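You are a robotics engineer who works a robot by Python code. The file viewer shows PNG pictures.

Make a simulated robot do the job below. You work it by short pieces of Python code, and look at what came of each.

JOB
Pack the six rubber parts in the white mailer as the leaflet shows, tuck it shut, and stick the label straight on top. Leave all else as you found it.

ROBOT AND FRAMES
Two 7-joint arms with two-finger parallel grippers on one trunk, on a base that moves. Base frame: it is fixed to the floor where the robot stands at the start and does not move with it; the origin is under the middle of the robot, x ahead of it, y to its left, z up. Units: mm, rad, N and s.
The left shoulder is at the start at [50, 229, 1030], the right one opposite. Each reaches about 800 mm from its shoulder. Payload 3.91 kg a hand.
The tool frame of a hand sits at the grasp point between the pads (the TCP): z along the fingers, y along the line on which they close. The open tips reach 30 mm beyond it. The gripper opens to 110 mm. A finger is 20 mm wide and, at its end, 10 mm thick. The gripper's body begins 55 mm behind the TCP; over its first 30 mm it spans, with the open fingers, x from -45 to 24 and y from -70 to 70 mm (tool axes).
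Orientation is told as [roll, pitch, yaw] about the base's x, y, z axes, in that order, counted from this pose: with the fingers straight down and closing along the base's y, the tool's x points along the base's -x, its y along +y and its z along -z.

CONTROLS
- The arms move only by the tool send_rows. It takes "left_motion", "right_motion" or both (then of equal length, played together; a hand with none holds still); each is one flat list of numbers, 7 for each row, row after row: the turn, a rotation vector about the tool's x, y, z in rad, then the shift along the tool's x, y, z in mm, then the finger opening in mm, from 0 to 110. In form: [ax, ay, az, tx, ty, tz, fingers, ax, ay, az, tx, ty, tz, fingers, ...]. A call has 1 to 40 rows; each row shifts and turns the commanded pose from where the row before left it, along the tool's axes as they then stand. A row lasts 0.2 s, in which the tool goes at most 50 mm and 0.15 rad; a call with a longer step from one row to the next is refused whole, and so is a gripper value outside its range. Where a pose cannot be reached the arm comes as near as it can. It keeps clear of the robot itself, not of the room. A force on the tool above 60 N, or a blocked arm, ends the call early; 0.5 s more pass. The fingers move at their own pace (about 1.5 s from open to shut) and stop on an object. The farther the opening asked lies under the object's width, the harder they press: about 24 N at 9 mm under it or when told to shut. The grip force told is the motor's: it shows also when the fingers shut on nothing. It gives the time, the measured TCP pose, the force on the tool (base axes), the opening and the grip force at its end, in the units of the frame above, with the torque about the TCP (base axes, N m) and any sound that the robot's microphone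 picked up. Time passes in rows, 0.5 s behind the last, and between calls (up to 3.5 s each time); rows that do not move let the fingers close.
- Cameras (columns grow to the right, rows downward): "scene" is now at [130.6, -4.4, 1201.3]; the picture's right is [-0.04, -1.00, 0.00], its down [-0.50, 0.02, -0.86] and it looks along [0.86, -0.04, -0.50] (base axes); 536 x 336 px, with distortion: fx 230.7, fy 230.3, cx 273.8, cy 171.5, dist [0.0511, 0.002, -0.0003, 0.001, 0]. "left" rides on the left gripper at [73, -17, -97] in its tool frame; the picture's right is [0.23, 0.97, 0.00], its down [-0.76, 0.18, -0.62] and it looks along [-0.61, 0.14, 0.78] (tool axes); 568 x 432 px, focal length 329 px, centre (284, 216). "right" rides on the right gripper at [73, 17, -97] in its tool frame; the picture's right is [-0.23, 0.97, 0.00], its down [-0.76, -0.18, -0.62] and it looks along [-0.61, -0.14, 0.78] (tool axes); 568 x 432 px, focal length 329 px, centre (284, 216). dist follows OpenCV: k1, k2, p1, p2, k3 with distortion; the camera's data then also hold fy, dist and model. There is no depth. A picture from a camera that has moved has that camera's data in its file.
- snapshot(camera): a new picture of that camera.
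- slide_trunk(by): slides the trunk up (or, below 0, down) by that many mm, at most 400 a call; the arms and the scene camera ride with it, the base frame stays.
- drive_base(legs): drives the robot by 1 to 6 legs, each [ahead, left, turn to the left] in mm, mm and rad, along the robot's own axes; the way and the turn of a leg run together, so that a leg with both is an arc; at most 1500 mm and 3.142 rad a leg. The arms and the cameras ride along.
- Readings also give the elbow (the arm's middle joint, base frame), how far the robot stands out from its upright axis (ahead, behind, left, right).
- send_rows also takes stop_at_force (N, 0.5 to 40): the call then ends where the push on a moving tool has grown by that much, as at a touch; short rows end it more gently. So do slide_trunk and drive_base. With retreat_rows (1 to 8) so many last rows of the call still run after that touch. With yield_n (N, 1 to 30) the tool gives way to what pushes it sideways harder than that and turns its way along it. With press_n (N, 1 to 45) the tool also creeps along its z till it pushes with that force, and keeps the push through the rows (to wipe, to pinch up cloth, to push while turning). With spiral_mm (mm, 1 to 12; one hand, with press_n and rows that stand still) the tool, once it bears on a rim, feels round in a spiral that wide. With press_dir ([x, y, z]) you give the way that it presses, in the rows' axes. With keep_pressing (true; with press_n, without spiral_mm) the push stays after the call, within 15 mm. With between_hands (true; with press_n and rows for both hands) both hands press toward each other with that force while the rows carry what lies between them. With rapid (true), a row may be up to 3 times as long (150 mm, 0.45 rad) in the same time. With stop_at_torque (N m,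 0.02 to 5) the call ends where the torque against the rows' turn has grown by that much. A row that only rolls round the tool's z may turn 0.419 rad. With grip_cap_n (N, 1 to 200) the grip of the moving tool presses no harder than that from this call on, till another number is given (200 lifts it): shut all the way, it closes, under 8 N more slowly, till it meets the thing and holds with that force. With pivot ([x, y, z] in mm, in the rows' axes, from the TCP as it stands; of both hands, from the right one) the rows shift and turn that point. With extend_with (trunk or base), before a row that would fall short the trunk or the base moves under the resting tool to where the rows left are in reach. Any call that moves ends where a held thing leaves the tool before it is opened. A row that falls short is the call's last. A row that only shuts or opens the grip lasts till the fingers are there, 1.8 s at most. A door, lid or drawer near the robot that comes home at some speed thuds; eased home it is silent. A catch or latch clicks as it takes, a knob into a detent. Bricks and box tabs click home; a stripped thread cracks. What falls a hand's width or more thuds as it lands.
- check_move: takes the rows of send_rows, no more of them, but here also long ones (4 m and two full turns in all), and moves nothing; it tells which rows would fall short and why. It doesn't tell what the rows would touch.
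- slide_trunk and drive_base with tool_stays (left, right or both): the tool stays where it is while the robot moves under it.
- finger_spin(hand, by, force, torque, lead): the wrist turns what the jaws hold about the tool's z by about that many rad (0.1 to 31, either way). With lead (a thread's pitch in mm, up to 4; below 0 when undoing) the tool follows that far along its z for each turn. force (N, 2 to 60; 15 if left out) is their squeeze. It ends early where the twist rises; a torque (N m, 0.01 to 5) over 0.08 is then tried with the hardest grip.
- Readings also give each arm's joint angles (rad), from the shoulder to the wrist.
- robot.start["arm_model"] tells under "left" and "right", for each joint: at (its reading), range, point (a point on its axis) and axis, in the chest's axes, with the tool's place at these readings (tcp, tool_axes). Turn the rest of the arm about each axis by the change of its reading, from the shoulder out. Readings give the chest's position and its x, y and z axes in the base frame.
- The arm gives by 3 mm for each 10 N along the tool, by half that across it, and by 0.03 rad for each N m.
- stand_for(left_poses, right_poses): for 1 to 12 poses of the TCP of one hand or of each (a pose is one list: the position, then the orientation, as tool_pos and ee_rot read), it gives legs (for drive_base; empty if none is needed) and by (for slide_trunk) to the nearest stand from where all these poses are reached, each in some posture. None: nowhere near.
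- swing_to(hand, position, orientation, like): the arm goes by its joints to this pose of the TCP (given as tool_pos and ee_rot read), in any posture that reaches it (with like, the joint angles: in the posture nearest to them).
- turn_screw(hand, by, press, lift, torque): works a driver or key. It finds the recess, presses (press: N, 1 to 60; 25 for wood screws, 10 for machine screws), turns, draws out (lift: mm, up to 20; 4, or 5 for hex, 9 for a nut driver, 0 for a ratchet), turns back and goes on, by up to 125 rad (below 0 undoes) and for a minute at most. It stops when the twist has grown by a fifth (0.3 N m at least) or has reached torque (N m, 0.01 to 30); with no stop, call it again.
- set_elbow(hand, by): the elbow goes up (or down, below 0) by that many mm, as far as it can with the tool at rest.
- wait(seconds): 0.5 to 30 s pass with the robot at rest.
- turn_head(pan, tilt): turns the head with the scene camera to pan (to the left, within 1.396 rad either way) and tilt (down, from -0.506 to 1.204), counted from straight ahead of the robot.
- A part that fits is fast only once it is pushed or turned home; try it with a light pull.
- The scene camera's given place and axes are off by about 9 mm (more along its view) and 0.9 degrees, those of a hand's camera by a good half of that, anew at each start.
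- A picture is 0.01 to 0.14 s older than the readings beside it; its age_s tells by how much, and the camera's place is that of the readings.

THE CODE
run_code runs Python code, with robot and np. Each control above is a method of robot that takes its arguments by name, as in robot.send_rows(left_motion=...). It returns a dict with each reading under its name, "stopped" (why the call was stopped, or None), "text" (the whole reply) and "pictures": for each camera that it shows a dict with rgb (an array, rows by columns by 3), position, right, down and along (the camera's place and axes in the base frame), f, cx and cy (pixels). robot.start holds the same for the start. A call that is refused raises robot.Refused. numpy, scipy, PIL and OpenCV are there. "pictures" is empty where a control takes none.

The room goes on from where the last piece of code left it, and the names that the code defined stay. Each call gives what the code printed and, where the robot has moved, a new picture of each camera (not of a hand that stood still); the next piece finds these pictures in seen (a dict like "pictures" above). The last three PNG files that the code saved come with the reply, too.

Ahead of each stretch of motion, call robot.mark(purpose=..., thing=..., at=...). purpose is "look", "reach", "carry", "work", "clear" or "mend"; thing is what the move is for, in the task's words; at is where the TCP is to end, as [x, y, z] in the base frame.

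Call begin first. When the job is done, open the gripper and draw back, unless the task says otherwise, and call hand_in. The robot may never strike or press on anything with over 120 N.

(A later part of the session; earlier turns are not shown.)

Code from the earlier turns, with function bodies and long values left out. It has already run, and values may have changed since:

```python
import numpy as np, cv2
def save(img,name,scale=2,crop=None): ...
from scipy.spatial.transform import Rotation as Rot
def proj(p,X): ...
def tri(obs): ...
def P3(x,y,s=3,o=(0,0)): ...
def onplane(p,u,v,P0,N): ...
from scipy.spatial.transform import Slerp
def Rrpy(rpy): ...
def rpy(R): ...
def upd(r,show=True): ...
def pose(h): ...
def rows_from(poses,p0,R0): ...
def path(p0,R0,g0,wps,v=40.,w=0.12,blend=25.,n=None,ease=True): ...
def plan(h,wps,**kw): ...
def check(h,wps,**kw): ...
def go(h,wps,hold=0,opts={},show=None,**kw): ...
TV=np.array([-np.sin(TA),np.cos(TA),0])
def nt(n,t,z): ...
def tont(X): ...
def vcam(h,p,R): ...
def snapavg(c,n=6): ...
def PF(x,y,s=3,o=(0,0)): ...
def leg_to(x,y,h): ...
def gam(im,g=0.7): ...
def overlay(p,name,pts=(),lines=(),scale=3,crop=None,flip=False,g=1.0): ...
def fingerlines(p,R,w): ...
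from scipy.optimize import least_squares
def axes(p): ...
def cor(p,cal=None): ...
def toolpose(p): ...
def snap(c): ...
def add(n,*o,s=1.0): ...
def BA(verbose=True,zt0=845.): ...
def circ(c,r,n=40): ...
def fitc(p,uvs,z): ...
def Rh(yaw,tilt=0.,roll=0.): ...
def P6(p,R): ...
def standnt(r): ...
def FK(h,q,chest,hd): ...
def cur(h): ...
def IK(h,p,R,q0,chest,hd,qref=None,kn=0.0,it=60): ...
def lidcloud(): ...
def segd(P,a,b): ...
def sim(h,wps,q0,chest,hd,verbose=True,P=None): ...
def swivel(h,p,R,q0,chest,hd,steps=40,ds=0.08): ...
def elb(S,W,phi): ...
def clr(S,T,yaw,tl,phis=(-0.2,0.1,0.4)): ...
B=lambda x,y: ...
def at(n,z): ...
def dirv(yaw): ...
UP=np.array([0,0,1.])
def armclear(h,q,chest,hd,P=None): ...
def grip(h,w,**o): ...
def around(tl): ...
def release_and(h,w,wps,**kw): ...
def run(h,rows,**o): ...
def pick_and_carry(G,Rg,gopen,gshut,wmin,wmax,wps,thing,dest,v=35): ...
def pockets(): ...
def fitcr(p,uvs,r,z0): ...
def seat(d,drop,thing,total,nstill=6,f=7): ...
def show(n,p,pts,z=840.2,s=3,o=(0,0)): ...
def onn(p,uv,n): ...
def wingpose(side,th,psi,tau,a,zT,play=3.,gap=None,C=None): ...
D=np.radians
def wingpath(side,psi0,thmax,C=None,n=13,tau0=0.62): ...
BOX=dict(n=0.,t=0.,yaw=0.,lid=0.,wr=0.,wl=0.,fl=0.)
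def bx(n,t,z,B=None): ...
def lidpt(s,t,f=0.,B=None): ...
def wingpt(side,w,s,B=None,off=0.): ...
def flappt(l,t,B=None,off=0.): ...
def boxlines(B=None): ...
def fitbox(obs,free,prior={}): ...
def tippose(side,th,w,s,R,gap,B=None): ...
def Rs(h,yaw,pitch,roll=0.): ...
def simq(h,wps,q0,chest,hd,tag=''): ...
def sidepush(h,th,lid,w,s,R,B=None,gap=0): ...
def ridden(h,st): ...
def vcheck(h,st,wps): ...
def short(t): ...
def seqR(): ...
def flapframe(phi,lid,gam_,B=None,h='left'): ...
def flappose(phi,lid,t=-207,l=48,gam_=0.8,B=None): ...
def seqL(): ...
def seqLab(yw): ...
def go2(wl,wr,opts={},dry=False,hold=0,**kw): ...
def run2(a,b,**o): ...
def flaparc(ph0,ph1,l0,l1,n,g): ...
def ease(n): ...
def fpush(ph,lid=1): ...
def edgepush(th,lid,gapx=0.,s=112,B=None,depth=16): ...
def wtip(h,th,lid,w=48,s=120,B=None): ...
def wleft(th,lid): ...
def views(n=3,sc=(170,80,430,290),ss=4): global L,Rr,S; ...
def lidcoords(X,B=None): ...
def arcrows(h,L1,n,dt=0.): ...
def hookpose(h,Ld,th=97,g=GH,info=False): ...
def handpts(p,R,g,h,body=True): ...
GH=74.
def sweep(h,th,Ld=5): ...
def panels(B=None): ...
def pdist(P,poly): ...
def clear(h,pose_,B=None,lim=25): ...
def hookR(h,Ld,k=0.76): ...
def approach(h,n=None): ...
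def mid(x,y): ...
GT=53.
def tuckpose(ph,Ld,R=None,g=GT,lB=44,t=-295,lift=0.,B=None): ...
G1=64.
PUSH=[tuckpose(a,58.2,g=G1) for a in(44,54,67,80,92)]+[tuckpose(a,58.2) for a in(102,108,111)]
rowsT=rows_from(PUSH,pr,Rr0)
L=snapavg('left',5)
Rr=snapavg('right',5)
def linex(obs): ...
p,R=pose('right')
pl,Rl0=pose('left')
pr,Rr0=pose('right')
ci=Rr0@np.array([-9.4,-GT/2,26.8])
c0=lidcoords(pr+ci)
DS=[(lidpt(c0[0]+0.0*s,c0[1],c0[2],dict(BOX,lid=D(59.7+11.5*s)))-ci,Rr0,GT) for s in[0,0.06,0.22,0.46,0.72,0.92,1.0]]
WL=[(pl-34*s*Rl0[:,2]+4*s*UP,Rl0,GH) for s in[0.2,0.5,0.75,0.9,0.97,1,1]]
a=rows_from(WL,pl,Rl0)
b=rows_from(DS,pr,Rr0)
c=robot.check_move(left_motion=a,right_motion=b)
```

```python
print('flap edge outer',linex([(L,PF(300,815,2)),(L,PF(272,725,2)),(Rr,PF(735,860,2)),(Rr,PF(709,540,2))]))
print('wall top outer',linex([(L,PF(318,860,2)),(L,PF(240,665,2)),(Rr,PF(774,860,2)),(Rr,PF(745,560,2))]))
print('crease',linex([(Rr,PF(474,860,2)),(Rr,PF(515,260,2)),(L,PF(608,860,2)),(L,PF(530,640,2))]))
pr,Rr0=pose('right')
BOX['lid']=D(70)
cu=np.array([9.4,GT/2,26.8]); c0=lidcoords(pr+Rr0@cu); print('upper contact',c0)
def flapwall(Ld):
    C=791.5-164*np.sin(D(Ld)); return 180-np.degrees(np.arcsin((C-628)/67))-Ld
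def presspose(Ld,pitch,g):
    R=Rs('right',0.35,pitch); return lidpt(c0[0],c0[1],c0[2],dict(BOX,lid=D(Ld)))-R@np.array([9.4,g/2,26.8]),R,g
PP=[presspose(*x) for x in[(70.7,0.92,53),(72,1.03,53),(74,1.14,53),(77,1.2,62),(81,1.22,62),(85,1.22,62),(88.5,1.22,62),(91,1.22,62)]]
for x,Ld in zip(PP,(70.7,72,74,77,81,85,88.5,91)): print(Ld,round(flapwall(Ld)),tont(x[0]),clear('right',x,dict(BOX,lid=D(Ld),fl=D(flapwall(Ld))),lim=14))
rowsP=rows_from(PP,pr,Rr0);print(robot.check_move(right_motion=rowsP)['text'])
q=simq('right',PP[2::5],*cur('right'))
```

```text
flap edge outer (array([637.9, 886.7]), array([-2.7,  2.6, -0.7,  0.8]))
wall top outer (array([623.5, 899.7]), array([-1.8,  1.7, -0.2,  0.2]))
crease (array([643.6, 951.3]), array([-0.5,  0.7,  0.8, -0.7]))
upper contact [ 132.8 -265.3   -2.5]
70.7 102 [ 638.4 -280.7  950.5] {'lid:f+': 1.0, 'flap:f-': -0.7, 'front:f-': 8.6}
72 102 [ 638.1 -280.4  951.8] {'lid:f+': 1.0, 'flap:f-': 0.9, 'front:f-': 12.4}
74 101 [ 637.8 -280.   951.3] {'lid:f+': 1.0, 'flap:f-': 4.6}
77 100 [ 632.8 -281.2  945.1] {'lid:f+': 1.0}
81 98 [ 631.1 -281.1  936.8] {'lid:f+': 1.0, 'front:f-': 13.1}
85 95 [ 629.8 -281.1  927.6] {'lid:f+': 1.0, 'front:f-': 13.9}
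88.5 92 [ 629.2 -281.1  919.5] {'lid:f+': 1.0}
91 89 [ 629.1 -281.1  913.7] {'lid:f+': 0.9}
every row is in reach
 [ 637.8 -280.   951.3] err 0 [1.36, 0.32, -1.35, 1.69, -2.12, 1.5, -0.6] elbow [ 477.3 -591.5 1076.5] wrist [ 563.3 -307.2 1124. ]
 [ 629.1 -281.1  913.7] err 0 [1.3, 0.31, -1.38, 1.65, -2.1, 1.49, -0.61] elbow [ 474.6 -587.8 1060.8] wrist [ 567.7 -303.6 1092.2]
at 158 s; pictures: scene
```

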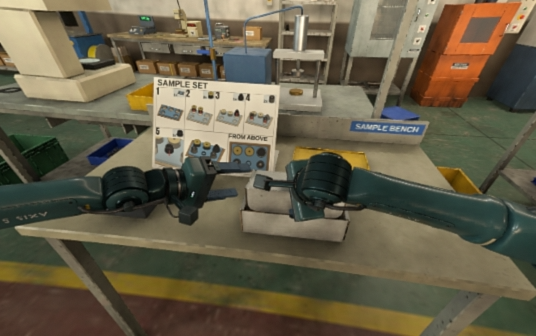

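```python
robot.mark(purpose='work',thing='lid of the mailer',at=[float(x) for x in PP[-1][0]])
r=run('right',rowsP,stop_at_force=10)
BOX.update(lid=D(90),fl=D(90))
views()
```

```text
time_s: 160.6
right_tool_pos: [690.5, -18.6, 914.2]
right_ee_rot: [0.358, -0.003, -0.836]
right_contact_force: [0.0, 0.4, 2.0]
right_wrist_torque: [0.08, -0.09, -0.02]
right_gripper_width: 62.1
right_gripper_force: 1.5
right_joint angles: [1.302, 0.309, -1.388, 1.653, -2.115, 1.487, -0.6]
right joints allow a turn about the tool's z of: [4.189, -2.443]
robot x, y, heading: [228.9, -216.6, 0.405]
chest position: [228.7, -217.1, 1136.5]
[ 631.6 -279.7  914.2]
at 161 s; pictures: scene, right, l.png, s.png, r.png
```

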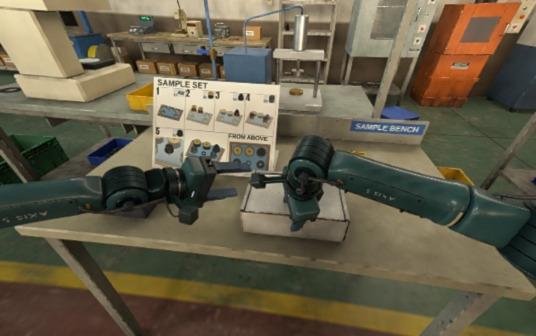

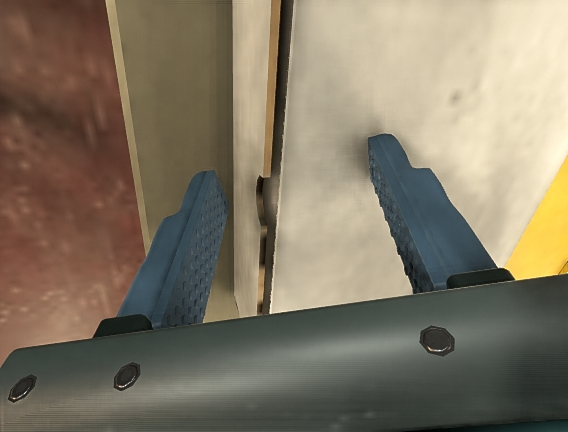

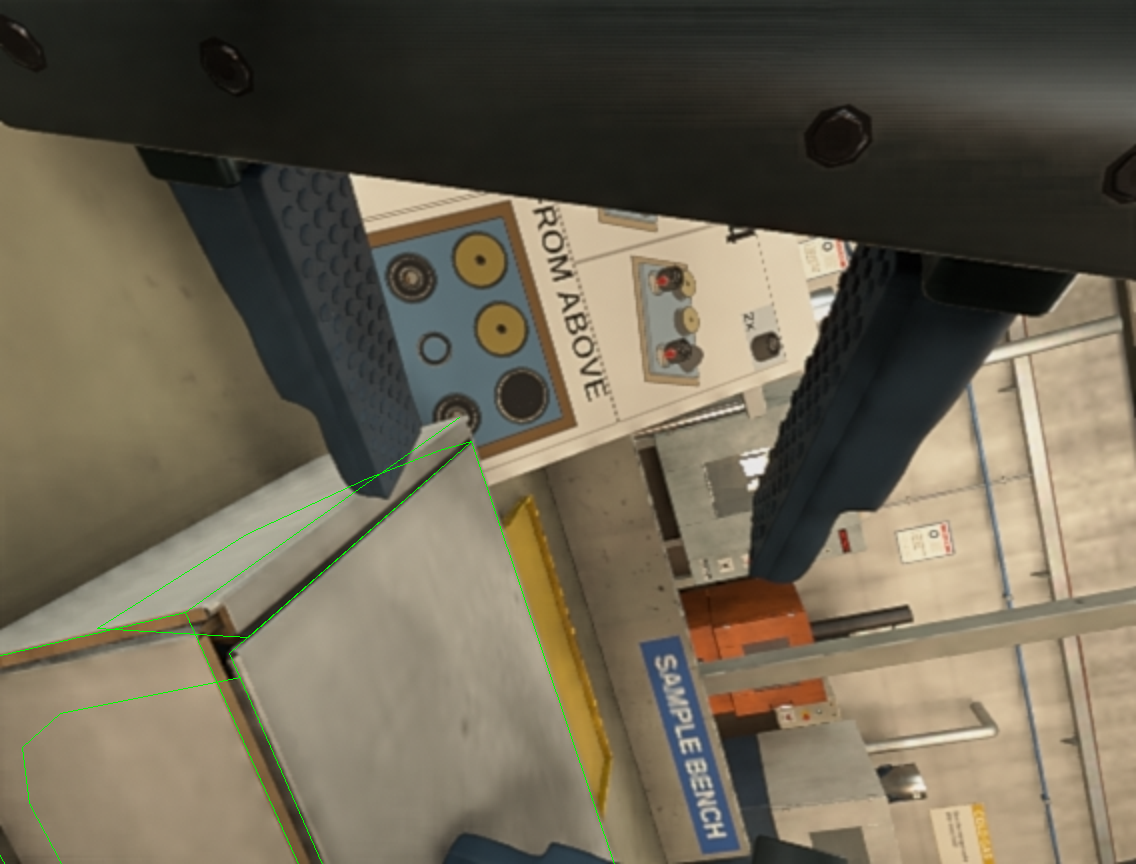

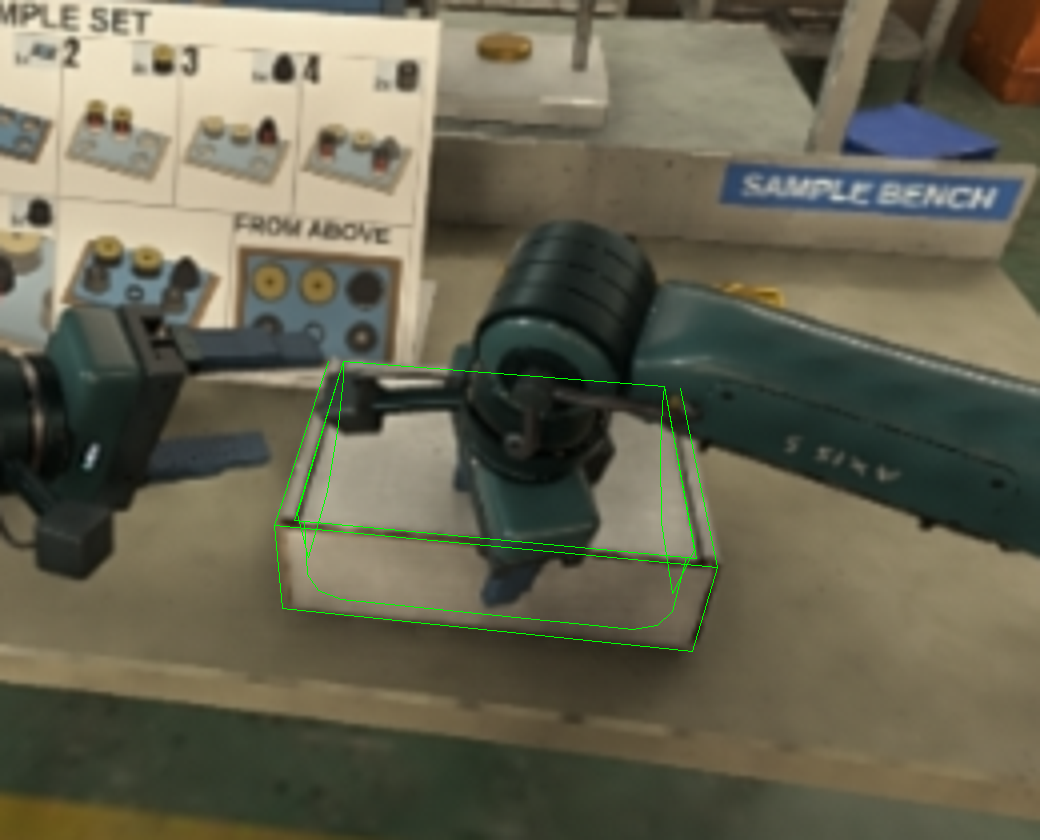

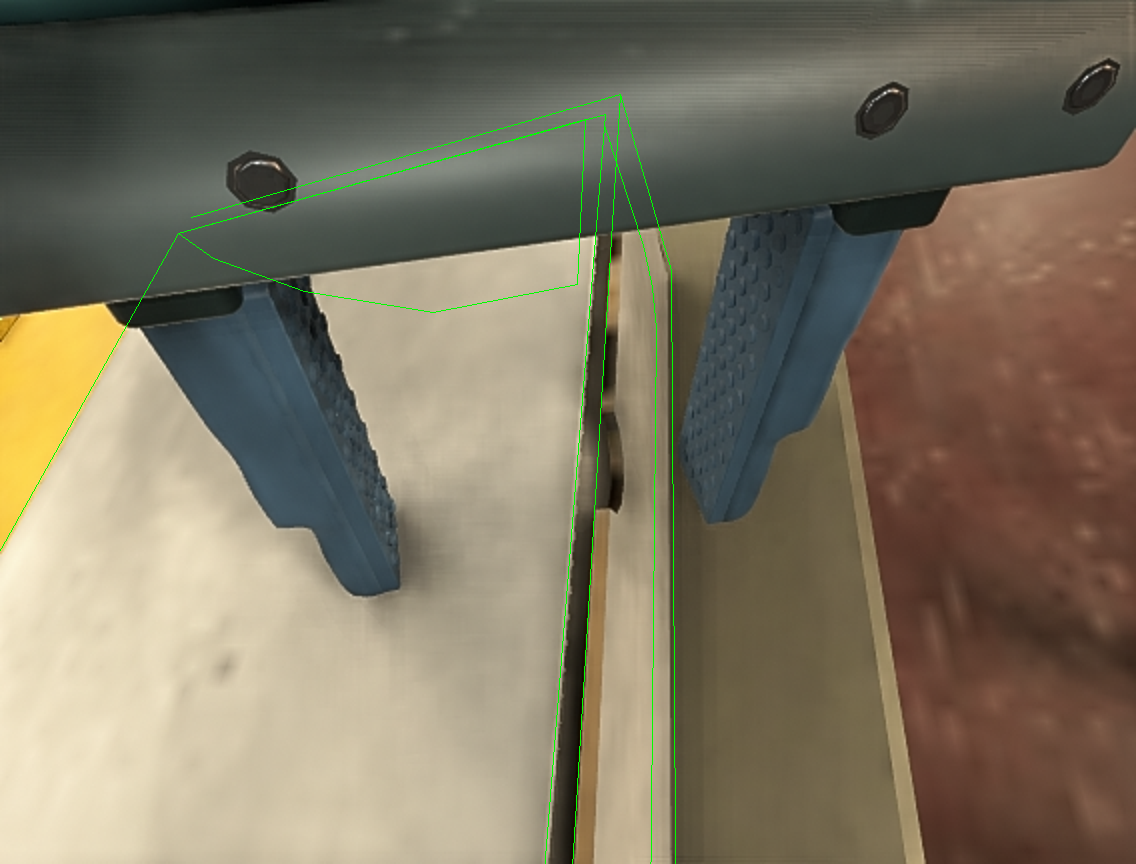

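```python
L=snapavg('left',6);Rr=snapavg('right',6)
save(gam(np.ascontiguousarray(L['rgb'][::-1,::-1]),0.7),'l.png',5,(50,190,300,400))
print('wall top outer',linex([(L,PF(297,860,2)),(L,PF(216,660,2)),(Rr,PF(597,860,2)),(Rr,PF(607,540,2))]))
print('crease',linex([(Rr,PF(549,860,2)),(Rr,PF(594,260,2)),(L,PF(324,860,2)),(L,PF(246,680,2))]))
```

```text
wall top outer (array([618.7, 903.5]), array([-2. ,  1.9, -1.1,  1.4]))
crease (array([626.3, 901.1]), array([-0.4,  0.6, -0.3,  0.2]))
at 161 s; pictures: l.png
```

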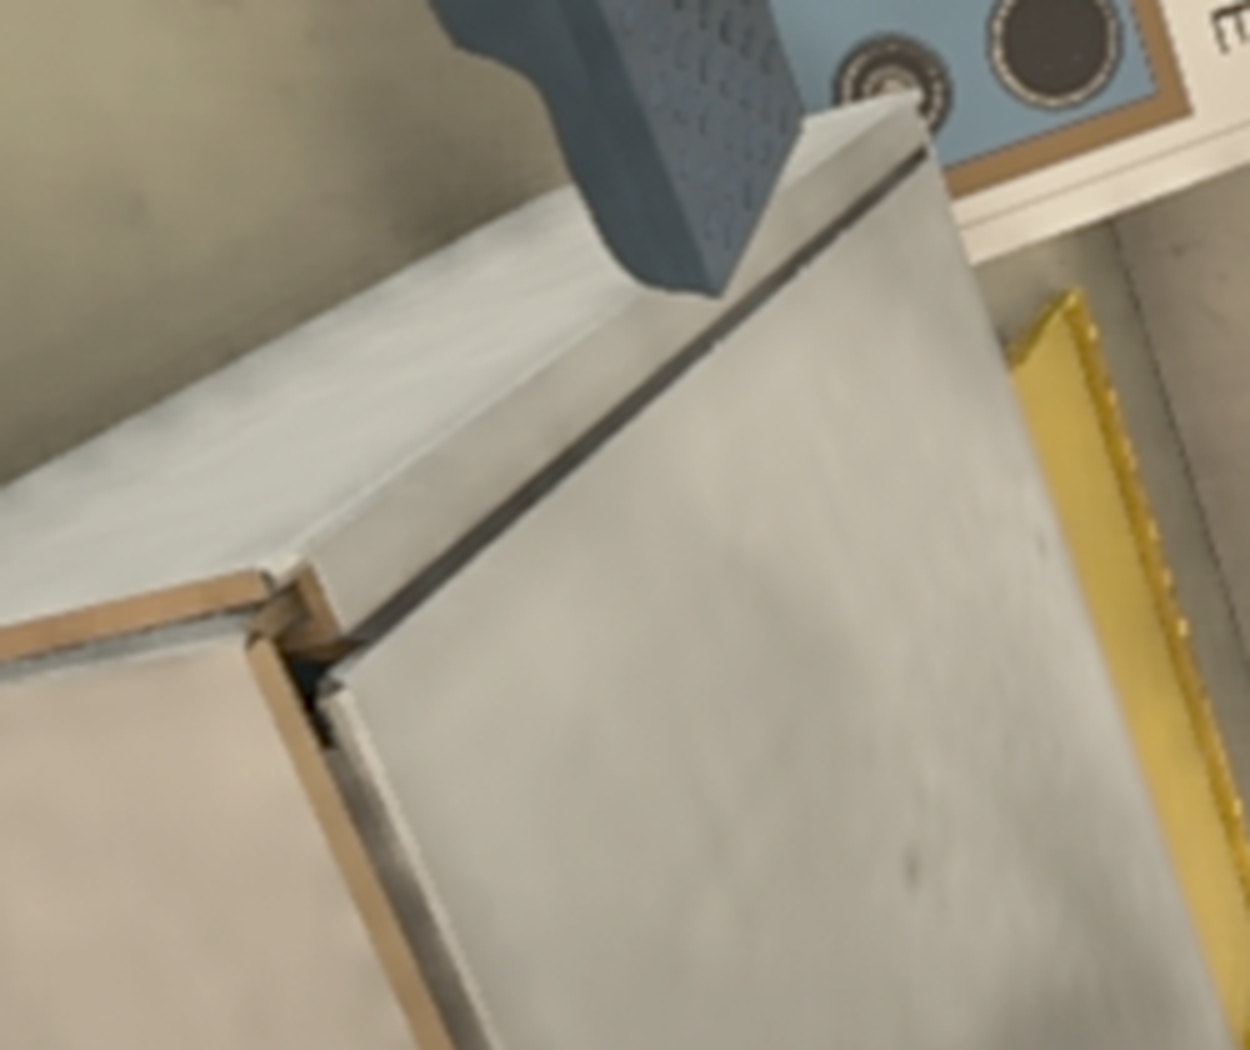

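```python
pr,Rr0=pose('right')
ps=[(pr-np.array([0,0,2.*k]),Rr0,62) for k in range(1,5)]
robot.mark(purpose='work',thing='lid of the mailer',at=[float(x) for x in ps[-1][0]])
r=run('right',rows_from(ps,pr,Rr0),stop_at_force=5)
L=snapavg('left',5)
save(gam(np.ascontiguousarray(L['rgb'][::-1,::-1]),0.7),'l.png',5,(50,190,300,400))
p,R=pose('right');print('tip',tont(p+R@np.array([9.4,31,26.8])))
```

```text
time_s: 161.8
right_tool_pos: [690.3, -18.8, 913.7]
right_ee_rot: [0.363, 0.0, -0.835]
right_contact_force: [0.2, 0.1, 3.1]
right_wrist_torque: [0.03, -0.11, 0.0]
right_gripper_width: 62.0
right_gripper_force: 0.3
right_joint angles: [1.302, 0.311, -1.388, 1.655, -2.117, 1.484, -0.599]
right joints allow a turn about the tool's z of: [4.189, -2.443]
robot x, y, heading: [229.0, -216.6, 0.405]
chest position: [228.7, -217.2, 1136.4]
stopped in row 4 (right hand): the force on the tool changed by as much as was asked; the commanded pose now lies on the row's line, as far along as the tool got
STOPPED stopped in row 4 (right hand): the force on the tool changed by as much as was asked; the commanded pose now lies on the row's line, as far along as the tool got
[ 631.3 -279.8  913.7]
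tip [ 664.3 -257.9  899.7]
at 162 s; pictures: scene, l.png
```

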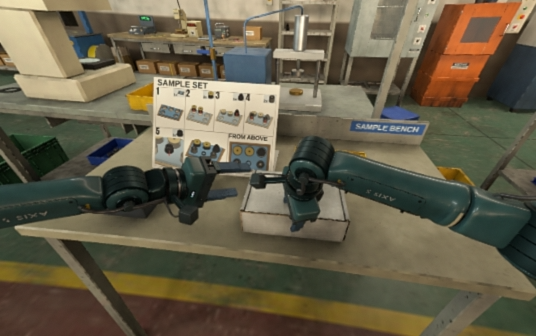

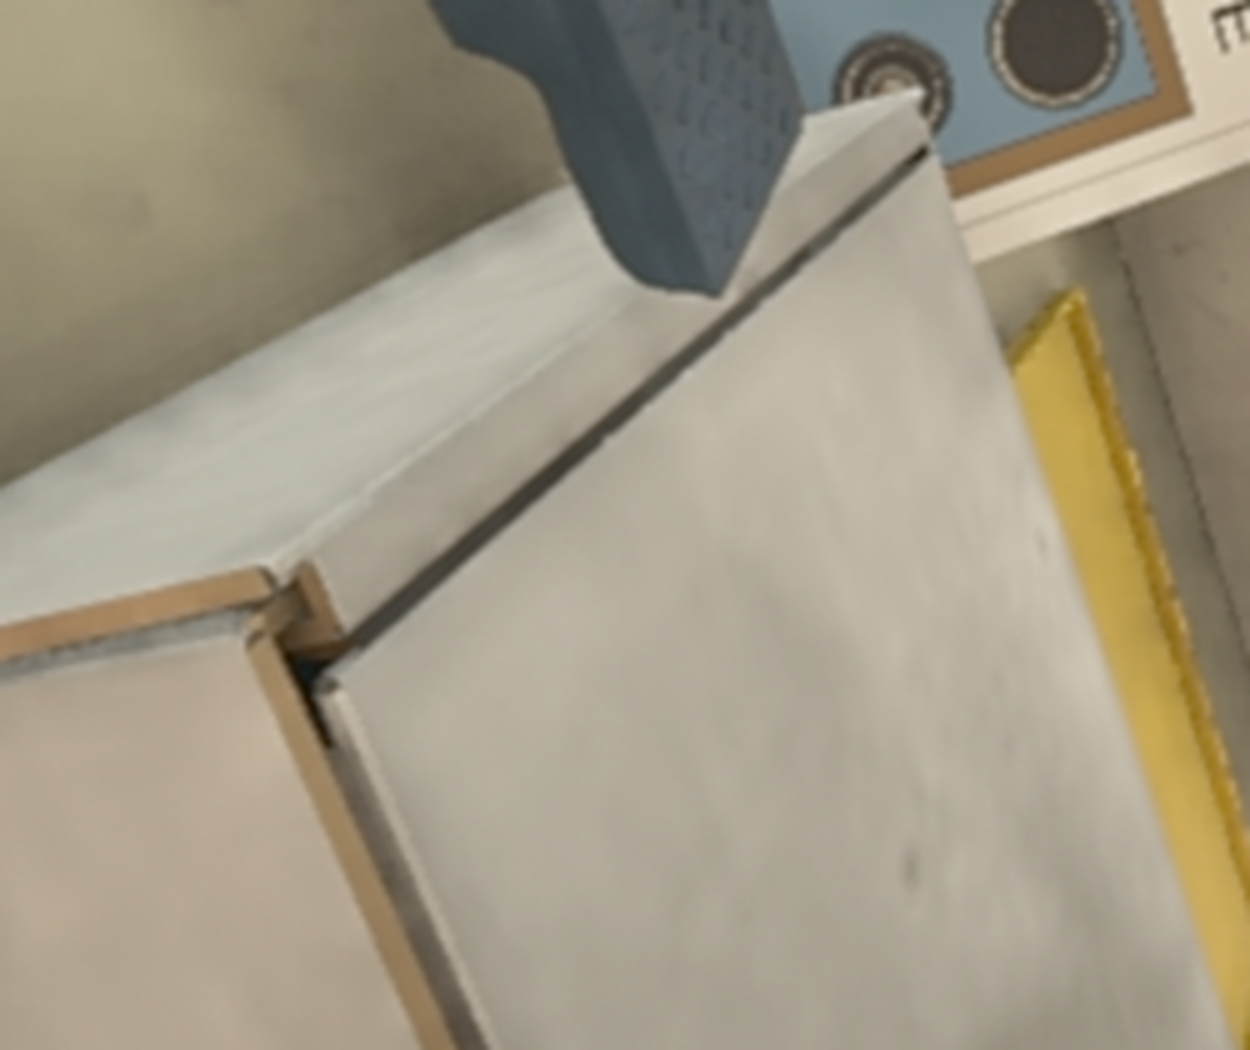

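```python
pl,Rl0=pose('left');pr,Rr0=pose('right')
def labseq(yw):
    Rg=Rs('left',yw,0.0); tip=nt(622,161.5,896.5); G0=tip-26.8*Rg[:,2]
    Rp=Rot.from_rotvec(TV*0.3).as_matrix()@Rg
    return [(nt(590,-60,975),Rs('left',-0.75,0.25),34),(G0-60*Rg[:,2]+nt(0,-25,45),Rs('left',yw,0.2),34),(G0-30*Rg[:,2],Rg,34),(G0,Rg,34),(G0+nt(10,0,60),Rp,0),(nt(620,60,1030),Rp,0),(nt(648,-267,1000),Rp,0),(nt(648,-267,920),Rp,0)]
for yw in(-0.5,-0.3):
    print(yw); s=labseq(yw); simq('left',s,*cur('left'))
    print(robot.check_move(left_motion=rows_from(s[:6],pl,Rl0))['text'])
```

```text
-0.5
 [590. -60. 975.] err 0 [1.11, 1.42, -1.49, 2.15, -2.0, -0.03, -1.41] elbow [ 231.2  246.3 1108.5] wrist [ 455.3   65.5 1022. ]
 [545.8 178.1 941.5] err 0 [1.38, 1.77, -1.94, 1.77, -2.68, -0.57, -0.73] elbow [ 127.4  248.9 1137.4] wrist [382.4 267.4 979.2]
 [572.2 188.7 896.5] err 0 [1.43, 1.5, -2.27, 1.5, -2.19, -0.96, -1.13] elbow [ 204.9  250.7 1118.7] wrist [405.4 279.8 896.5]
 [598.5 174.3 896.5] err 0 [1.43, 1.43, -2.26, 1.48, -2.13, -0.93, -1.16] elbow [ 226.9  247.6 1115.9] wrist [431.7 265.4 896.5]
 [608.5 174.3 956.5] err 15 [1.55, 1.62, -1.97, 1.65, -2.86, -0.49, -0.26] elbow [ 175.1  252.5 1128.6] wrist [ 449.2  265.7 1005.6]
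 [ 620.   60. 1030.] err 19 [-0.01, 1.68, -0.26, 2.02, -2.86, -0.1, -0.17] elbow [ 190.6  250.8 1165.9] wrist [ 460.7  151.1 1079.3]
 [ 648. -267. 1000.] err 105 [-1.15, 2.57, 0.93, 2.11, -2.86, 0.95, 0.69] elbow [ 423.5  101.1 1234.8] wrist [ 494.2 -152.3 1089.3]
 [ 648. -267.  920.] err 252 [-1.15, 2.57, 0.67, 2.13, -2.86, 1.2, 1.08] elbow [ 423.2  104.1 1230.6] wrist [ 482.3 -109.8 1027.8]
every row is in reach
-0.3
 [590. -60. 975.] err 0 [1.11, 1.42, -1.49, 2.15, -2.0, -0.03, -1.41] elbow [ 231.2  246.3 1108.5] wrist [ 455.3   65.5 1022. ]
 [539.1 162.2 941.5] err 0 [0.9, 1.8, -1.59, 1.98, -1.9, -0.48, -1.43] elbow [ 129.6  247.5 1168.6] wrist [361.2 217.2 979.2]
 [567.7 178.3 896.5] err 0 [0.88, 1.56, -1.72, 1.7, -1.87, -0.84, -1.47] elbow [ 186.   252.  1120.1] wrist [386.2 234.4 896.5]
 [596.4 169.4 896.5] err 0 [0.9, 1.5, -1.69, 1.66, -1.85, -0.78, -1.48] elbow [ 202.9  250.1 1108.3] wrist [414.9 225.6 896.5]
 [606.4 169.4 956.5] err 0 [0.99, 1.66, -1.45, 1.83, -2.33, -0.21, -0.85] elbow [ 164.7  252.3 1143.2] wrist [ 433.   225.6 1010.1]
 [ 620.   60. 1030.] err 0 [2.4, 1.61, -2.57, 2.15, -2.61, 0.28, -0.51] elbow [ 181.5  252.3 1123.2] wrist [ 446.6  116.1 1083.6]
 [ 648. -267. 1000.] err 72 [1.38, 0.54, -1.66, 2.09, -2.86, 1.23, 0.07] elbow [ 445.    87.3 1083.5] wrist [ 470.2 -211.1 1055.9]
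 [ 648. -267.  920.] err 73 [1.99, -0.06, -2.57, 1.97, -2.86, 1.22, 1.21] elbow [ 465.1  -83.5 1246.2] wrist [ 465.8 -232.   984.8]
every row is in reach
at 162 s; pictures: scene
```

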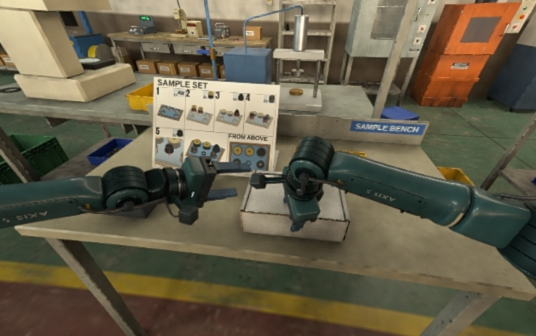

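```python
def Rp(yw,pitch): return Rot.from_rotvec(TV*pitch).as_matrix()@Rs('left',yw,0.0)
def labseq(yw,pp=0.4):
    Rg=Rs('left',yw,0.0); tip=nt(622,161.5,896.5); G0=tip-26.8*Rg[:,2]
    return [(nt(595,-60,975),Rs('left',-0.75,0.2),34),(nt(560,70,955),Rs('left',-0.5,0.15),34),(G0-60*Rg[:,2]+nt(0,-15,35),Rs('left',yw,0.1),34),(G0-30*Rg[:,2],Rg,34),(G0,Rg,34),(G0+nt(10,0,55),Rp(yw,0.2),0),(nt(615,110,1015),Rp(yw,0.4),0),(nt(625,40,1030),Rp(yw,0.6),0),(nt(640,-100,1030),Rp(yw,0.6),0),(nt(665,-267,1000),Rp(yw,0.5),0),(nt(650,-267,925),Rp(yw,pp),0)]
RW=Rs('right',0.45,1.15);PW=nt(715,-420,990)
for yw in(-0.3,-0.4,-0.5):
    print(yw); s=labseq(yw); simq('left',s,*cur('left'))
    b=rows_from([(pr+40*UP,Rr0,62)]+[(PW,RW,0)]*(len(s)-1),pr,Rr0)
    print(robot.check_move(left_motion=rows_from(s,pl,Rl0),right_motion=b)['text'])
```

```text
-0.3
 [595. -60. 975.] err 0 [1.07, 1.4, -1.47, 2.12, -1.98, -0.09, -1.45] elbow [ 234.4  245.2 1103.8] wrist [ 458.7   66.9 1012.7]
 [560.  70. 955.] err 0 [0.93, 1.68, -1.53, 2.07, -1.95, -0.41, -1.46] elbow [ 159.5  252.  1145.8] wrist [395.1 160.1 983.4]
 [539.1 172.2 931.5] err 0 [0.87, 1.75, -1.64, 1.9, -1.9, -0.66, -1.44] elbow [ 142.4  250.1 1158.4] wrist [358.5 228.  950.5]
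 [567.7 178.3 896.5] err 0 [0.86, 1.56, -1.7, 1.7, -1.87, -0.84, -1.47] elbow [ 185.9  252.  1120. ] wrist [386.2 234.4 896.5]
 [596.4 169.4 896.5] err 0 [0.89, 1.5, -1.67, 1.66, -1.85, -0.78, -1.48] elbow [ 202.6  250.1 1108. ] wrist [414.9 225.6 896.5]
 [606.4 169.4 951.5] err 0 [1.02, 1.64, -1.54, 1.81, -2.04, -0.35, -1.19] elbow [ 169.5  252.5 1137.9] wrist [428.5 225.6 987.6]
 [ 615.  110. 1015.] err 0 [0.49, 1.7, -0.74, 2.03, -1.93, 0.11, -1.08] elbow [ 171.2  251.  1167.2] wrist [ 447.8  166.1 1085.7]
 [ 625.   40. 1030.] err 0 [0.63, 1.42, -0.57, 2.1, -1.95, 0.72, -1.0] elbow [ 217.5  247.7 1100.8] wrist [ 475.2   96.1 1132.5]
 [ 640. -100. 1030.] err 0 [0.83, 0.91, -0.71, 2.19, -2.4, 1.18, -0.72] elbow [ 330.6  180.9 1012.4] wrist [ 490.2  -43.9 1132.5]
 [ 665. -267. 1000.] err 7 [0.99, 0.43, -1.09, 1.98, -2.86, 1.28, -0.47] elbow [420.1  58.5 984.4] wrist [ 505.7 -210.8 1087.1]
 [ 650. -267.  925.] err 73 [1.42, 0.49, -1.87, 1.99, -2.86, 1.15, 0.27] elbow [ 452.2   74.4 1087.3] wrist [ 477.4 -211.7  998.6]
left hand would fall short: row 11 (row 11: joint 5 at its end (1 is at the shoulder); short by 48.0 mm and 0.07 rad; another posture of the arm reaches the last pose; with extend_with the robot looks for a place from which the rows are in reach)
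-0.4
 [595. -60. 975.] err 0 [1.07, 1.4, -1.47, 2.12, -1.98, -0.09, -1.45] elbow [ 234.4  245.2 1103.8] wrist [ 458.7   66.9 1012.7]
 [560.  70. 955.] err 0 [0.93, 1.68, -1.53, 2.07, -1.95, -0.41, -1.46] elbow [ 159.5  252.  1145.8] wrist [395.1 160.1 983.4]
 [542.1 180.3 931.5] err 0 [0.85, 1.73, -1.6, 1.8, -2.14, -0.71, -1.21] elbow [ 148.3  250.8 1155.7] wrist [367.9 253.9 950.5]
 [569.7 183.6 896.5] err 0 [0.83, 1.55, -1.66, 1.6, -2.07, -0.87, -1.28] elbow [ 190.1  251.6 1116.7] wrist [394.7 257.6 896.5]
 [597.3 171.9 896.5] err 0 [0.86, 1.48, -1.63, 1.57, -2.06, -0.81, -1.28] elbow [ 205.8  249.5 1105. ] wrist [422.3 245.9 896.5]
 [607.3 171.9 951.5] err 0 [1.0, 1.62, -1.51, 1.72, -2.4, -0.44, -0.83] elbow [ 174.7  252.6 1135.3] wrist [435.8 245.9 986.3]
 [ 615.  110. 1015.] err 0 [0.11, 1.79, -0.45, 1.96, -2.86, -0.13, -0.08] elbow [ 182.7  246.6 1197. ] wrist [ 453.8  184.  1083.1]
 [ 625.   40. 1030.] err 0 [-0.31, 2.1, -0.03, 2.05, -2.74, -0.02, 0.18] elbow [ 239.   210.1 1279.8] wrist [ 480.6  114.  1128.8]
 [ 640. -100. 1030.] err 0 [-0.76, 2.27, 0.55, 2.16, -2.71, 0.41, 0.33] elbow [ 326.7  175.2 1275. ] wrist [ 495.6  -26.  1128.8]
 [ 665. -267. 1000.] err 85 [-1.15, 2.57, 1.0, 2.01, -2.82, 0.85, 0.49] elbow [ 423.5  100.4 1236. ] wrist [ 522.5 -154.8 1111.7]
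 [ 650. -267.  925.] err 192 [-1.15, 2.57, 0.79, 2.07, -2.86, 1.08, 0.89] elbow [ 423.5  102.6 1232.4] wrist [ 504.  -127.1 1056. ]
left hand would fall short: row 10, 11 (row 10: joint 1, 2 at its end (1 is at the shoulder); short by 44.0 mm and 0.017 rad; another posture of the arm reaches the last pose; with extend_with the robot looks for a place from which the rows are in reach)
-0.5
 [595. -60. 975.] err 0 [1.07, 1.4, -1.47, 2.12, -1.98, -0.09, -1.45] elbow [ 234.4  245.2 1103.8] wrist [ 458.7   66.9 1012.7]
 [560.  70. 955.] err 0 [0.93, 1.68, -1.53, 2.07, -1.95, -0.41, -1.46] elbow [ 159.5  252.  1145.8] wrist [395.1 160.1 983.4]
 [545.8 188.1 931.5] err 0 [0.82, 1.7, -1.55, 1.69, -2.35, -0.79, -1.01] elbow [ 156.7  251.7 1150.1] wrist [379.9 278.7 950.5]
 [572.2 188.7 896.5] err 0 [0.81, 1.52, -1.6, 1.5, -2.25, -0.93, -1.1] elbow [ 196.6  250.8 1110.9] wrist [405.4 279.8 896.5]
 [598.5 174.3 896.5] err 0 [0.84, 1.46, -1.58, 1.48, -2.25, -0.86, -1.1] elbow [ 211.   248.4 1099.9] wrist [431.7 265.4 896.5]
 [608.5 174.3 951.5] err 0 [0.99, 1.59, -1.5, 1.63, -2.62, -0.56, -0.61] elbow [ 182.5  252.5 1130.5] wrist [445.1 265.4 984.6]
 [ 615.  110. 1015.] err 7 [0.01, 1.79, -0.38, 1.89, -2.86, -0.29, -0.08] elbow [ 188.7  246.1 1198.3] wrist [ 461.4  201.1 1079.9]
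 [ 625.   40. 1030.] err 0 [-0.33, 2.07, -0.03, 1.99, -2.79, -0.16, 0.19] elbow [ 238.6  214.9 1270.6] wrist [ 487.4  131.1 1124.1]
 [ 640. -100. 1030.] err 0 [-0.78, 2.21, 0.56, 2.13, -2.73, 0.27, 0.29] elbow [ 320.1  186.9 1261.4] wrist [ 502.4   -8.9 1124.1]
 [ 665. -267. 1000.] err 64 [-1.15, 2.57, 0.98, 2.0, -2.86, 0.71, 0.54] elbow [ 423.5  100.6 1235.7] wrist [ 526.7 -151.3 1108. ]
 [ 650. -267.  925.] err 176 [-1.15, 2.57, 0.8, 2.06, -2.86, 0.96, 0.91] elbow [ 423.5  102.5 1232.6] wrist [ 507.2 -128.6 1059.5]
left hand would fall short: row 10, 11 (row 10: joint 1, 5 at its end (1 is at the shoulder); short by 43.0 mm and 0.035 rad; another posture of the arm reaches the last pose; with extend_with the robot looks for a place from which the rows are in reach)
at 162 s; pictures: scene
```

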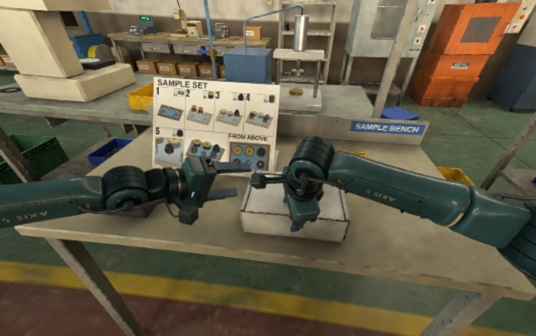

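```python
def simm(h,wps,q0,chest,hd):
    q=np.array(q0); p,R,_,_=FK(h,q,chest,hd); Q=[];em=0;E=[]
    for w in wps:
        for pp,RR,g in path(p,R,0,[(w[0],w[1],0)],ease=False,v=15,w=0.05):
            q,e1,e2=IK(h,pp,RR,q,chest,hd,it=25); em=max(em,e1+100*e2); Q.append(q)
        p,R=w[0],w[1]; E.append(tont(FK(h,q,chest,hd)[2][3]))
    return np.array(Q),em,np.array(E)
q0,ch,hd=cur('left')
for dz in(0,-80,-140,-200):
    for yw in(-0.2,-0.35,-0.5):
        s=labseq(yw)
        Q,em,E=simm('left',s,q0,ch+np.array([0,0,dz]),hd)
        print(dz,yw,'err %.0f'%em,'j5 min %.2f'%Q[:,4].min(),'j7 min %.2f'%Q[:,6].min(),'max step %.2f'%np.abs(np.diff(Q,axis=0)).max(),'end',np.round(Q[-1],2).tolist(),'elbow z',E[:,2].min().round(),E[:,2].max().round(),E[-1].round())
```

```text
0 -0.2 err 219 j5 min -2.03 j7 min -3.00 max step 0.46 end [-1.15, 2.57, 0.87, 2.08, 0.15, -1.31, -2.42] elbow z 1104.0 1314.0 [ 424.  102. 1234.]
0 -0.35 err 198 j5 min -2.86 j7 min -1.60 max step 0.39 end [-1.15, 2.57, 0.79, 2.07, -2.86, 1.13, 0.87] elbow z 1104.0 1283.0 [ 423.  103. 1233.]
0 -0.5 err 176 j5 min -2.86 j7 min -1.60 max step 0.40 end [-1.15, 2.57, 0.8, 2.06, -2.86, 0.96, 0.92] elbow z 1100.0 1272.0 [ 423.  102. 1233.]
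-80 -0.2 err 138 j5 min -1.99 j7 min -3.00 max step 0.51 end [-1.15, 2.57, 1.04, 2.09, 0.34, -1.24, -2.63] elbow z 899.0 1294.0 [ 423.  100. 1157.]
-80 -0.35 err 72 j5 min -2.86 j7 min -3.00 max step 0.37 end [1.65, 0.53, -1.87, 2.07, -2.86, 1.08, 0.25] elbow z 874.0 1125.0 [ 450.   86. 1073.]
-80 -0.5 err 47 j5 min -2.86 j7 min -3.00 max step 0.37 end [1.5, 0.64, -1.72, 2.06, -2.86, 0.88, 0.1] elbow z 832.0 1186.0 [ 433.  114. 1036.]
-140 -0.2 err 94 j5 min -1.99 j7 min -3.00 max step 0.61 end [-1.15, 2.57, 1.2, 2.09, 0.51, -1.23, -2.81] elbow z 884.0 1255.0 [ 423.   99. 1100.]
-140 -0.35 err 0 j5 min -2.73 j7 min -3.00 max step 0.21 end [1.61, 0.57, -1.62, 2.09, -2.73, 1.14, 0.01] elbow z 885.0 1056.0 [ 445.   96. 1007.]
-140 -0.5 err 32 j5 min -2.78 j7 min -3.00 max step 0.18 end [1.84, 0.61, -1.89, 2.09, -2.78, 0.84, 0.23] elbow z 879.0 1124.0 [ 430.  108. 1062.]
-200 -0.2 err 73 j5 min -2.48 j7 min -2.23 max step 0.49 end [-1.15, 2.57, 1.37, 2.05, -2.48, 1.25, 0.15] elbow z 875.0 1193.0 [ 422.   98. 1043.]
-200 -0.35 err 0 j5 min -2.53 j7 min -2.78 max step 0.20 end [1.79, 0.57, -1.6, 2.07, -2.53, 1.13, -0.02] elbow z 860.0 1037.0 [439.  95. 995.]
-200 -0.5 err 0 j5 min -2.54 j7 min -3.00 max step 0.17 end [1.94, 0.63, -1.79, 2.07, -2.54, 0.84, 0.07] elbow z 873.0 1075.0 [ 419.  112. 1026.]
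at 162 s; pictures: none, as the robot has not moved
```

```python
def lower(h,q0,dz,p,R):
    q=np.array(q0)
    for s in np.linspace(0,1,15)[1:]: q,e1,e2=IK(h,p,R,q,ch+np.array([0,0,dz*s]),hd,it=25)
    return q
def labseq2(yw,pp=0.38,pg=0.06):
    Rg=Rp(yw,pg); tip=nt(622,161.5,896.5); G0=tip-26.8*Rg[:,2]
    return [(nt(595,-60,970),Rs('left',-0.75,0.25),34),(nt(560,70,945),Rs('left',(yw-0.75)/2+0.08,0.2),34),(G0-55*Rg[:,2]+nt(0,-15,22),Rp(yw,0.15),34),(G0-30*Rg[:,2],Rg,34),(G0,Rg,34),(G0+nt(10,0,55),Rp(yw,0.25),0),(nt(615,110,1000),Rp(yw,0.35),0),(nt(640,-100,1010),Rp(yw,0.4),0),(nt(665,-267,1000),Rp(yw,0.45),0),(nt(650,-267,925),Rp(yw,pp),0),(nt(600,-245,940),Rp(yw,pp),0)]
for dz in(-140,-180,-220,-260,-300):
    q1=lower('left',q0,dz,pl,Rl0)
    for yw in(-0.2,-0.35,-0.5):
        s=labseq2(yw)
        Q,em,E=simm('left',s,q1,ch+np.array([0,0,dz]),hd)
        print(dz,yw,'err %.0f'%em,'j5 %.2f..%.2f'%(Q[:,4].min(),Q[:,4].max()),'j6 min %.2f'%Q[:,5].min(),'j7 min %.2f'%Q[:,6].min(),'step %.2f'%np.abs(np.diff(Q,axis=0)).max(),'end',np.round(Q[-1],2).tolist(),'elbow z',E[:,2].min().round(),E[:,2].max().round(),E[-2].round())
```

```text
-140 -0.2 err 96 j5 -1.73..0.81 j6 min -1.35 j7 min -3.00 step 0.53 end [-1.15, 2.57, 1.24, 2.28, 0.51, -1.35, -2.8] elbow z 903.0 1241.0 [ 423.   99. 1100.]
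-140 -0.35 err 0 j5 -2.76..-0.58 j6 min 0.21 j7 min -2.84 step 0.19 end [1.68, 0.66, -1.64, 2.3, -2.72, 1.24, 0.08] elbow z 899.0 1061.0 [ 445.   95. 1014.]
-140 -0.5 err 0 j5 -2.79..-0.34 j6 min 0.26 j7 min -3.00 step 0.18 end [1.8, 0.74, -1.79, 2.3, -2.76, 0.97, 0.15] elbow z 909.0 1095.0 [ 431.  113. 1038.]
-180 -0.2 err 86 j5 -1.60..0.96 j6 min -1.36 j7 min -3.00 step 0.51 end [-1.15, 2.57, 1.37, 2.26, 0.63, -1.36, -2.92] elbow z 903.0 1209.0 [ 423.   98. 1062.]
-180 -0.35 err 0 j5 -2.63..-0.61 j6 min 0.30 j7 min -2.70 step 0.19 end [1.78, 0.66, -1.59, 2.28, -2.58, 1.24, 0.04] elbow z 883.0 1043.0 [442.  96. 999.]
-180 -0.5 err 0 j5 -2.63..-0.28 j6 min 0.37 j7 min -3.00 step 0.17 end [1.83, 0.76, -1.67, 2.29, -2.59, 0.98, 0.04] elbow z 900.0 1058.0 [ 428.  116. 1008.]
-220 -0.2 err 0 j5 -2.52..-1.32 j6 min 0.07 j7 min -1.87 step 0.19 end [1.85, 0.56, -1.49, 2.22, -2.44, 1.47, 0.0] elbow z 886.0 1018.0 [451.  70. 981.]
-220 -0.35 err 0 j5 -2.50..-0.71 j6 min 0.31 j7 min -2.51 step 0.18 end [1.89, 0.66, -1.56, 2.25, -2.43, 1.23, -0.0] elbow z 862.0 1027.0 [436.  95. 987.]
-220 -0.5 err 0 j5 -2.48..-0.37 j6 min 0.49 j7 min -2.83 step 0.17 end [1.94, 0.75, -1.64, 2.25, -2.42, 0.97, -0.02] elbow z 872.0 1037.0 [421. 116. 993.]
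-260 -0.2 err 0 j5 -2.38..-1.29 j6 min 0.22 j7 min -1.77 step 0.11 end [2.0, 0.56, -1.51, 2.17, -2.3, 1.42, -0.01] elbow z 849.0 1011.0 [440.  69. 979.]
-260 -0.35 err 0 j5 -2.36..-0.84 j6 min 0.36 j7 min -2.31 step 0.17 end [2.01, 0.66, -1.55, 2.19, -2.29, 1.2, -0.05] elbow z 835.0 1011.0 [428.  93. 977.]
-260 -0.5 err 0 j5 -2.34..-0.49 j6 min 0.54 j7 min -2.64 step 0.16 end [2.06, 0.75, -1.63, 2.2, -2.27, 0.95, -0.08] elbow z 842.0 1018.0 [413. 113. 980.]
-300 -0.2 err 0 j5 -2.26..-1.25 j6 min 0.36 j7 min -1.78 step 0.11 end [2.11, 0.55, -1.5, 2.09, -2.17, 1.39, -0.06] elbow z 809.0 996.0 [428.  66. 967.]
-300 -0.35 err 0 j5 -2.23..-0.94 j6 min 0.43 j7 min -2.13 step 0.13 end [2.13, 0.65, -1.54, 2.12, -2.15, 1.17, -0.11] elbow z 805.0 994.0 [417.  90. 964.]
-300 -0.5 err 0 j5 -2.19..-0.60 j6 min 0.59 j7 min -2.47 step 0.14 end [2.17, 0.73, -1.62, 2.13, -2.11, 0.93, -0.15] elbow z 811.0 996.0 [403. 110. 965.]
at 162 s; pictures: none, as the robot has not moved
```

```python
RW=Rs('right',1.2,0.85);PW=nt(735,-390,985)
pr,Rr0=pose('right')
ps=path(pr,Rr0,62,[(pr+nt(0,0,32),Rr0,62),(pr+nt(40,-45,68),Slerp([0,1],Rot.from_matrix([Rr0,RW]))(0.45).as_matrix(),0),(PW,RW,0)],v=30,blend=12)
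ps=[(p,R,62 if p[2]<pr[2]+28 else 0) for p,R,g in ps]
for x in ps: print(tont(x[0]),x[2],clear('right',x,lim=15))
rows=rows_from(ps,pr,Rr0);c=robot.check_move(right_motion=rows);print(c['text'])
if 'every row' in c['text']:
    robot.mark(purpose='clear',thing='lid of the mailer',at=[float(x) for x in PW])
    r=run('right',rows)
    views(5)
```

```text
[ 631.3 -279.8  926. ] 62 {'lid:f+': 11.5, 'flap:f-': 13.5, 'front:f-': 12.0}
[ 633.4 -282.2  945.7] 0 {}
[ 643.2 -293.2  956.4] 0 {}
[ 653.8 -305.1  965.9] 0 {}
[ 664.3 -317.   975.4] 0 {}
[ 676.  -329.6  981.8] 0 {}
[ 689.7 -343.6  982.7] 0 {}
[ 703.4 -357.7  983.4] 0 {}
[ 717.1 -371.7  984.1] 0 {}
[ 728.8 -383.7  984.7] 0 {}
[ 735. -390.  985.] 0 {}
every row is in reach
time_s: 164.5
right_tool_pos: [828.4, -81.0, 983.0]
right_ee_rot: [0.715, 0.007, 0.024]
right_contact_force: [0.5, -0.1, -0.4]
right_wrist_torque: [0.06, 0.01, 0.0]
right_gripper_width: 0.0
right_gripper_force: 19.2
right_joint angles: [1.269, 0.579, -1.091, 1.307, -1.513, 1.192, -2.159]
right joints allow a turn about the tool's z of: [5.236, -0.698]
robot x, y, heading: [229.0, -216.6, 0.405]
chest position: [228.8, -217.1, 1136.4]
[ 735.4 -389.9  983. ]
at 164 s; pictures: scene, right, l.png, s.png, r.png
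```

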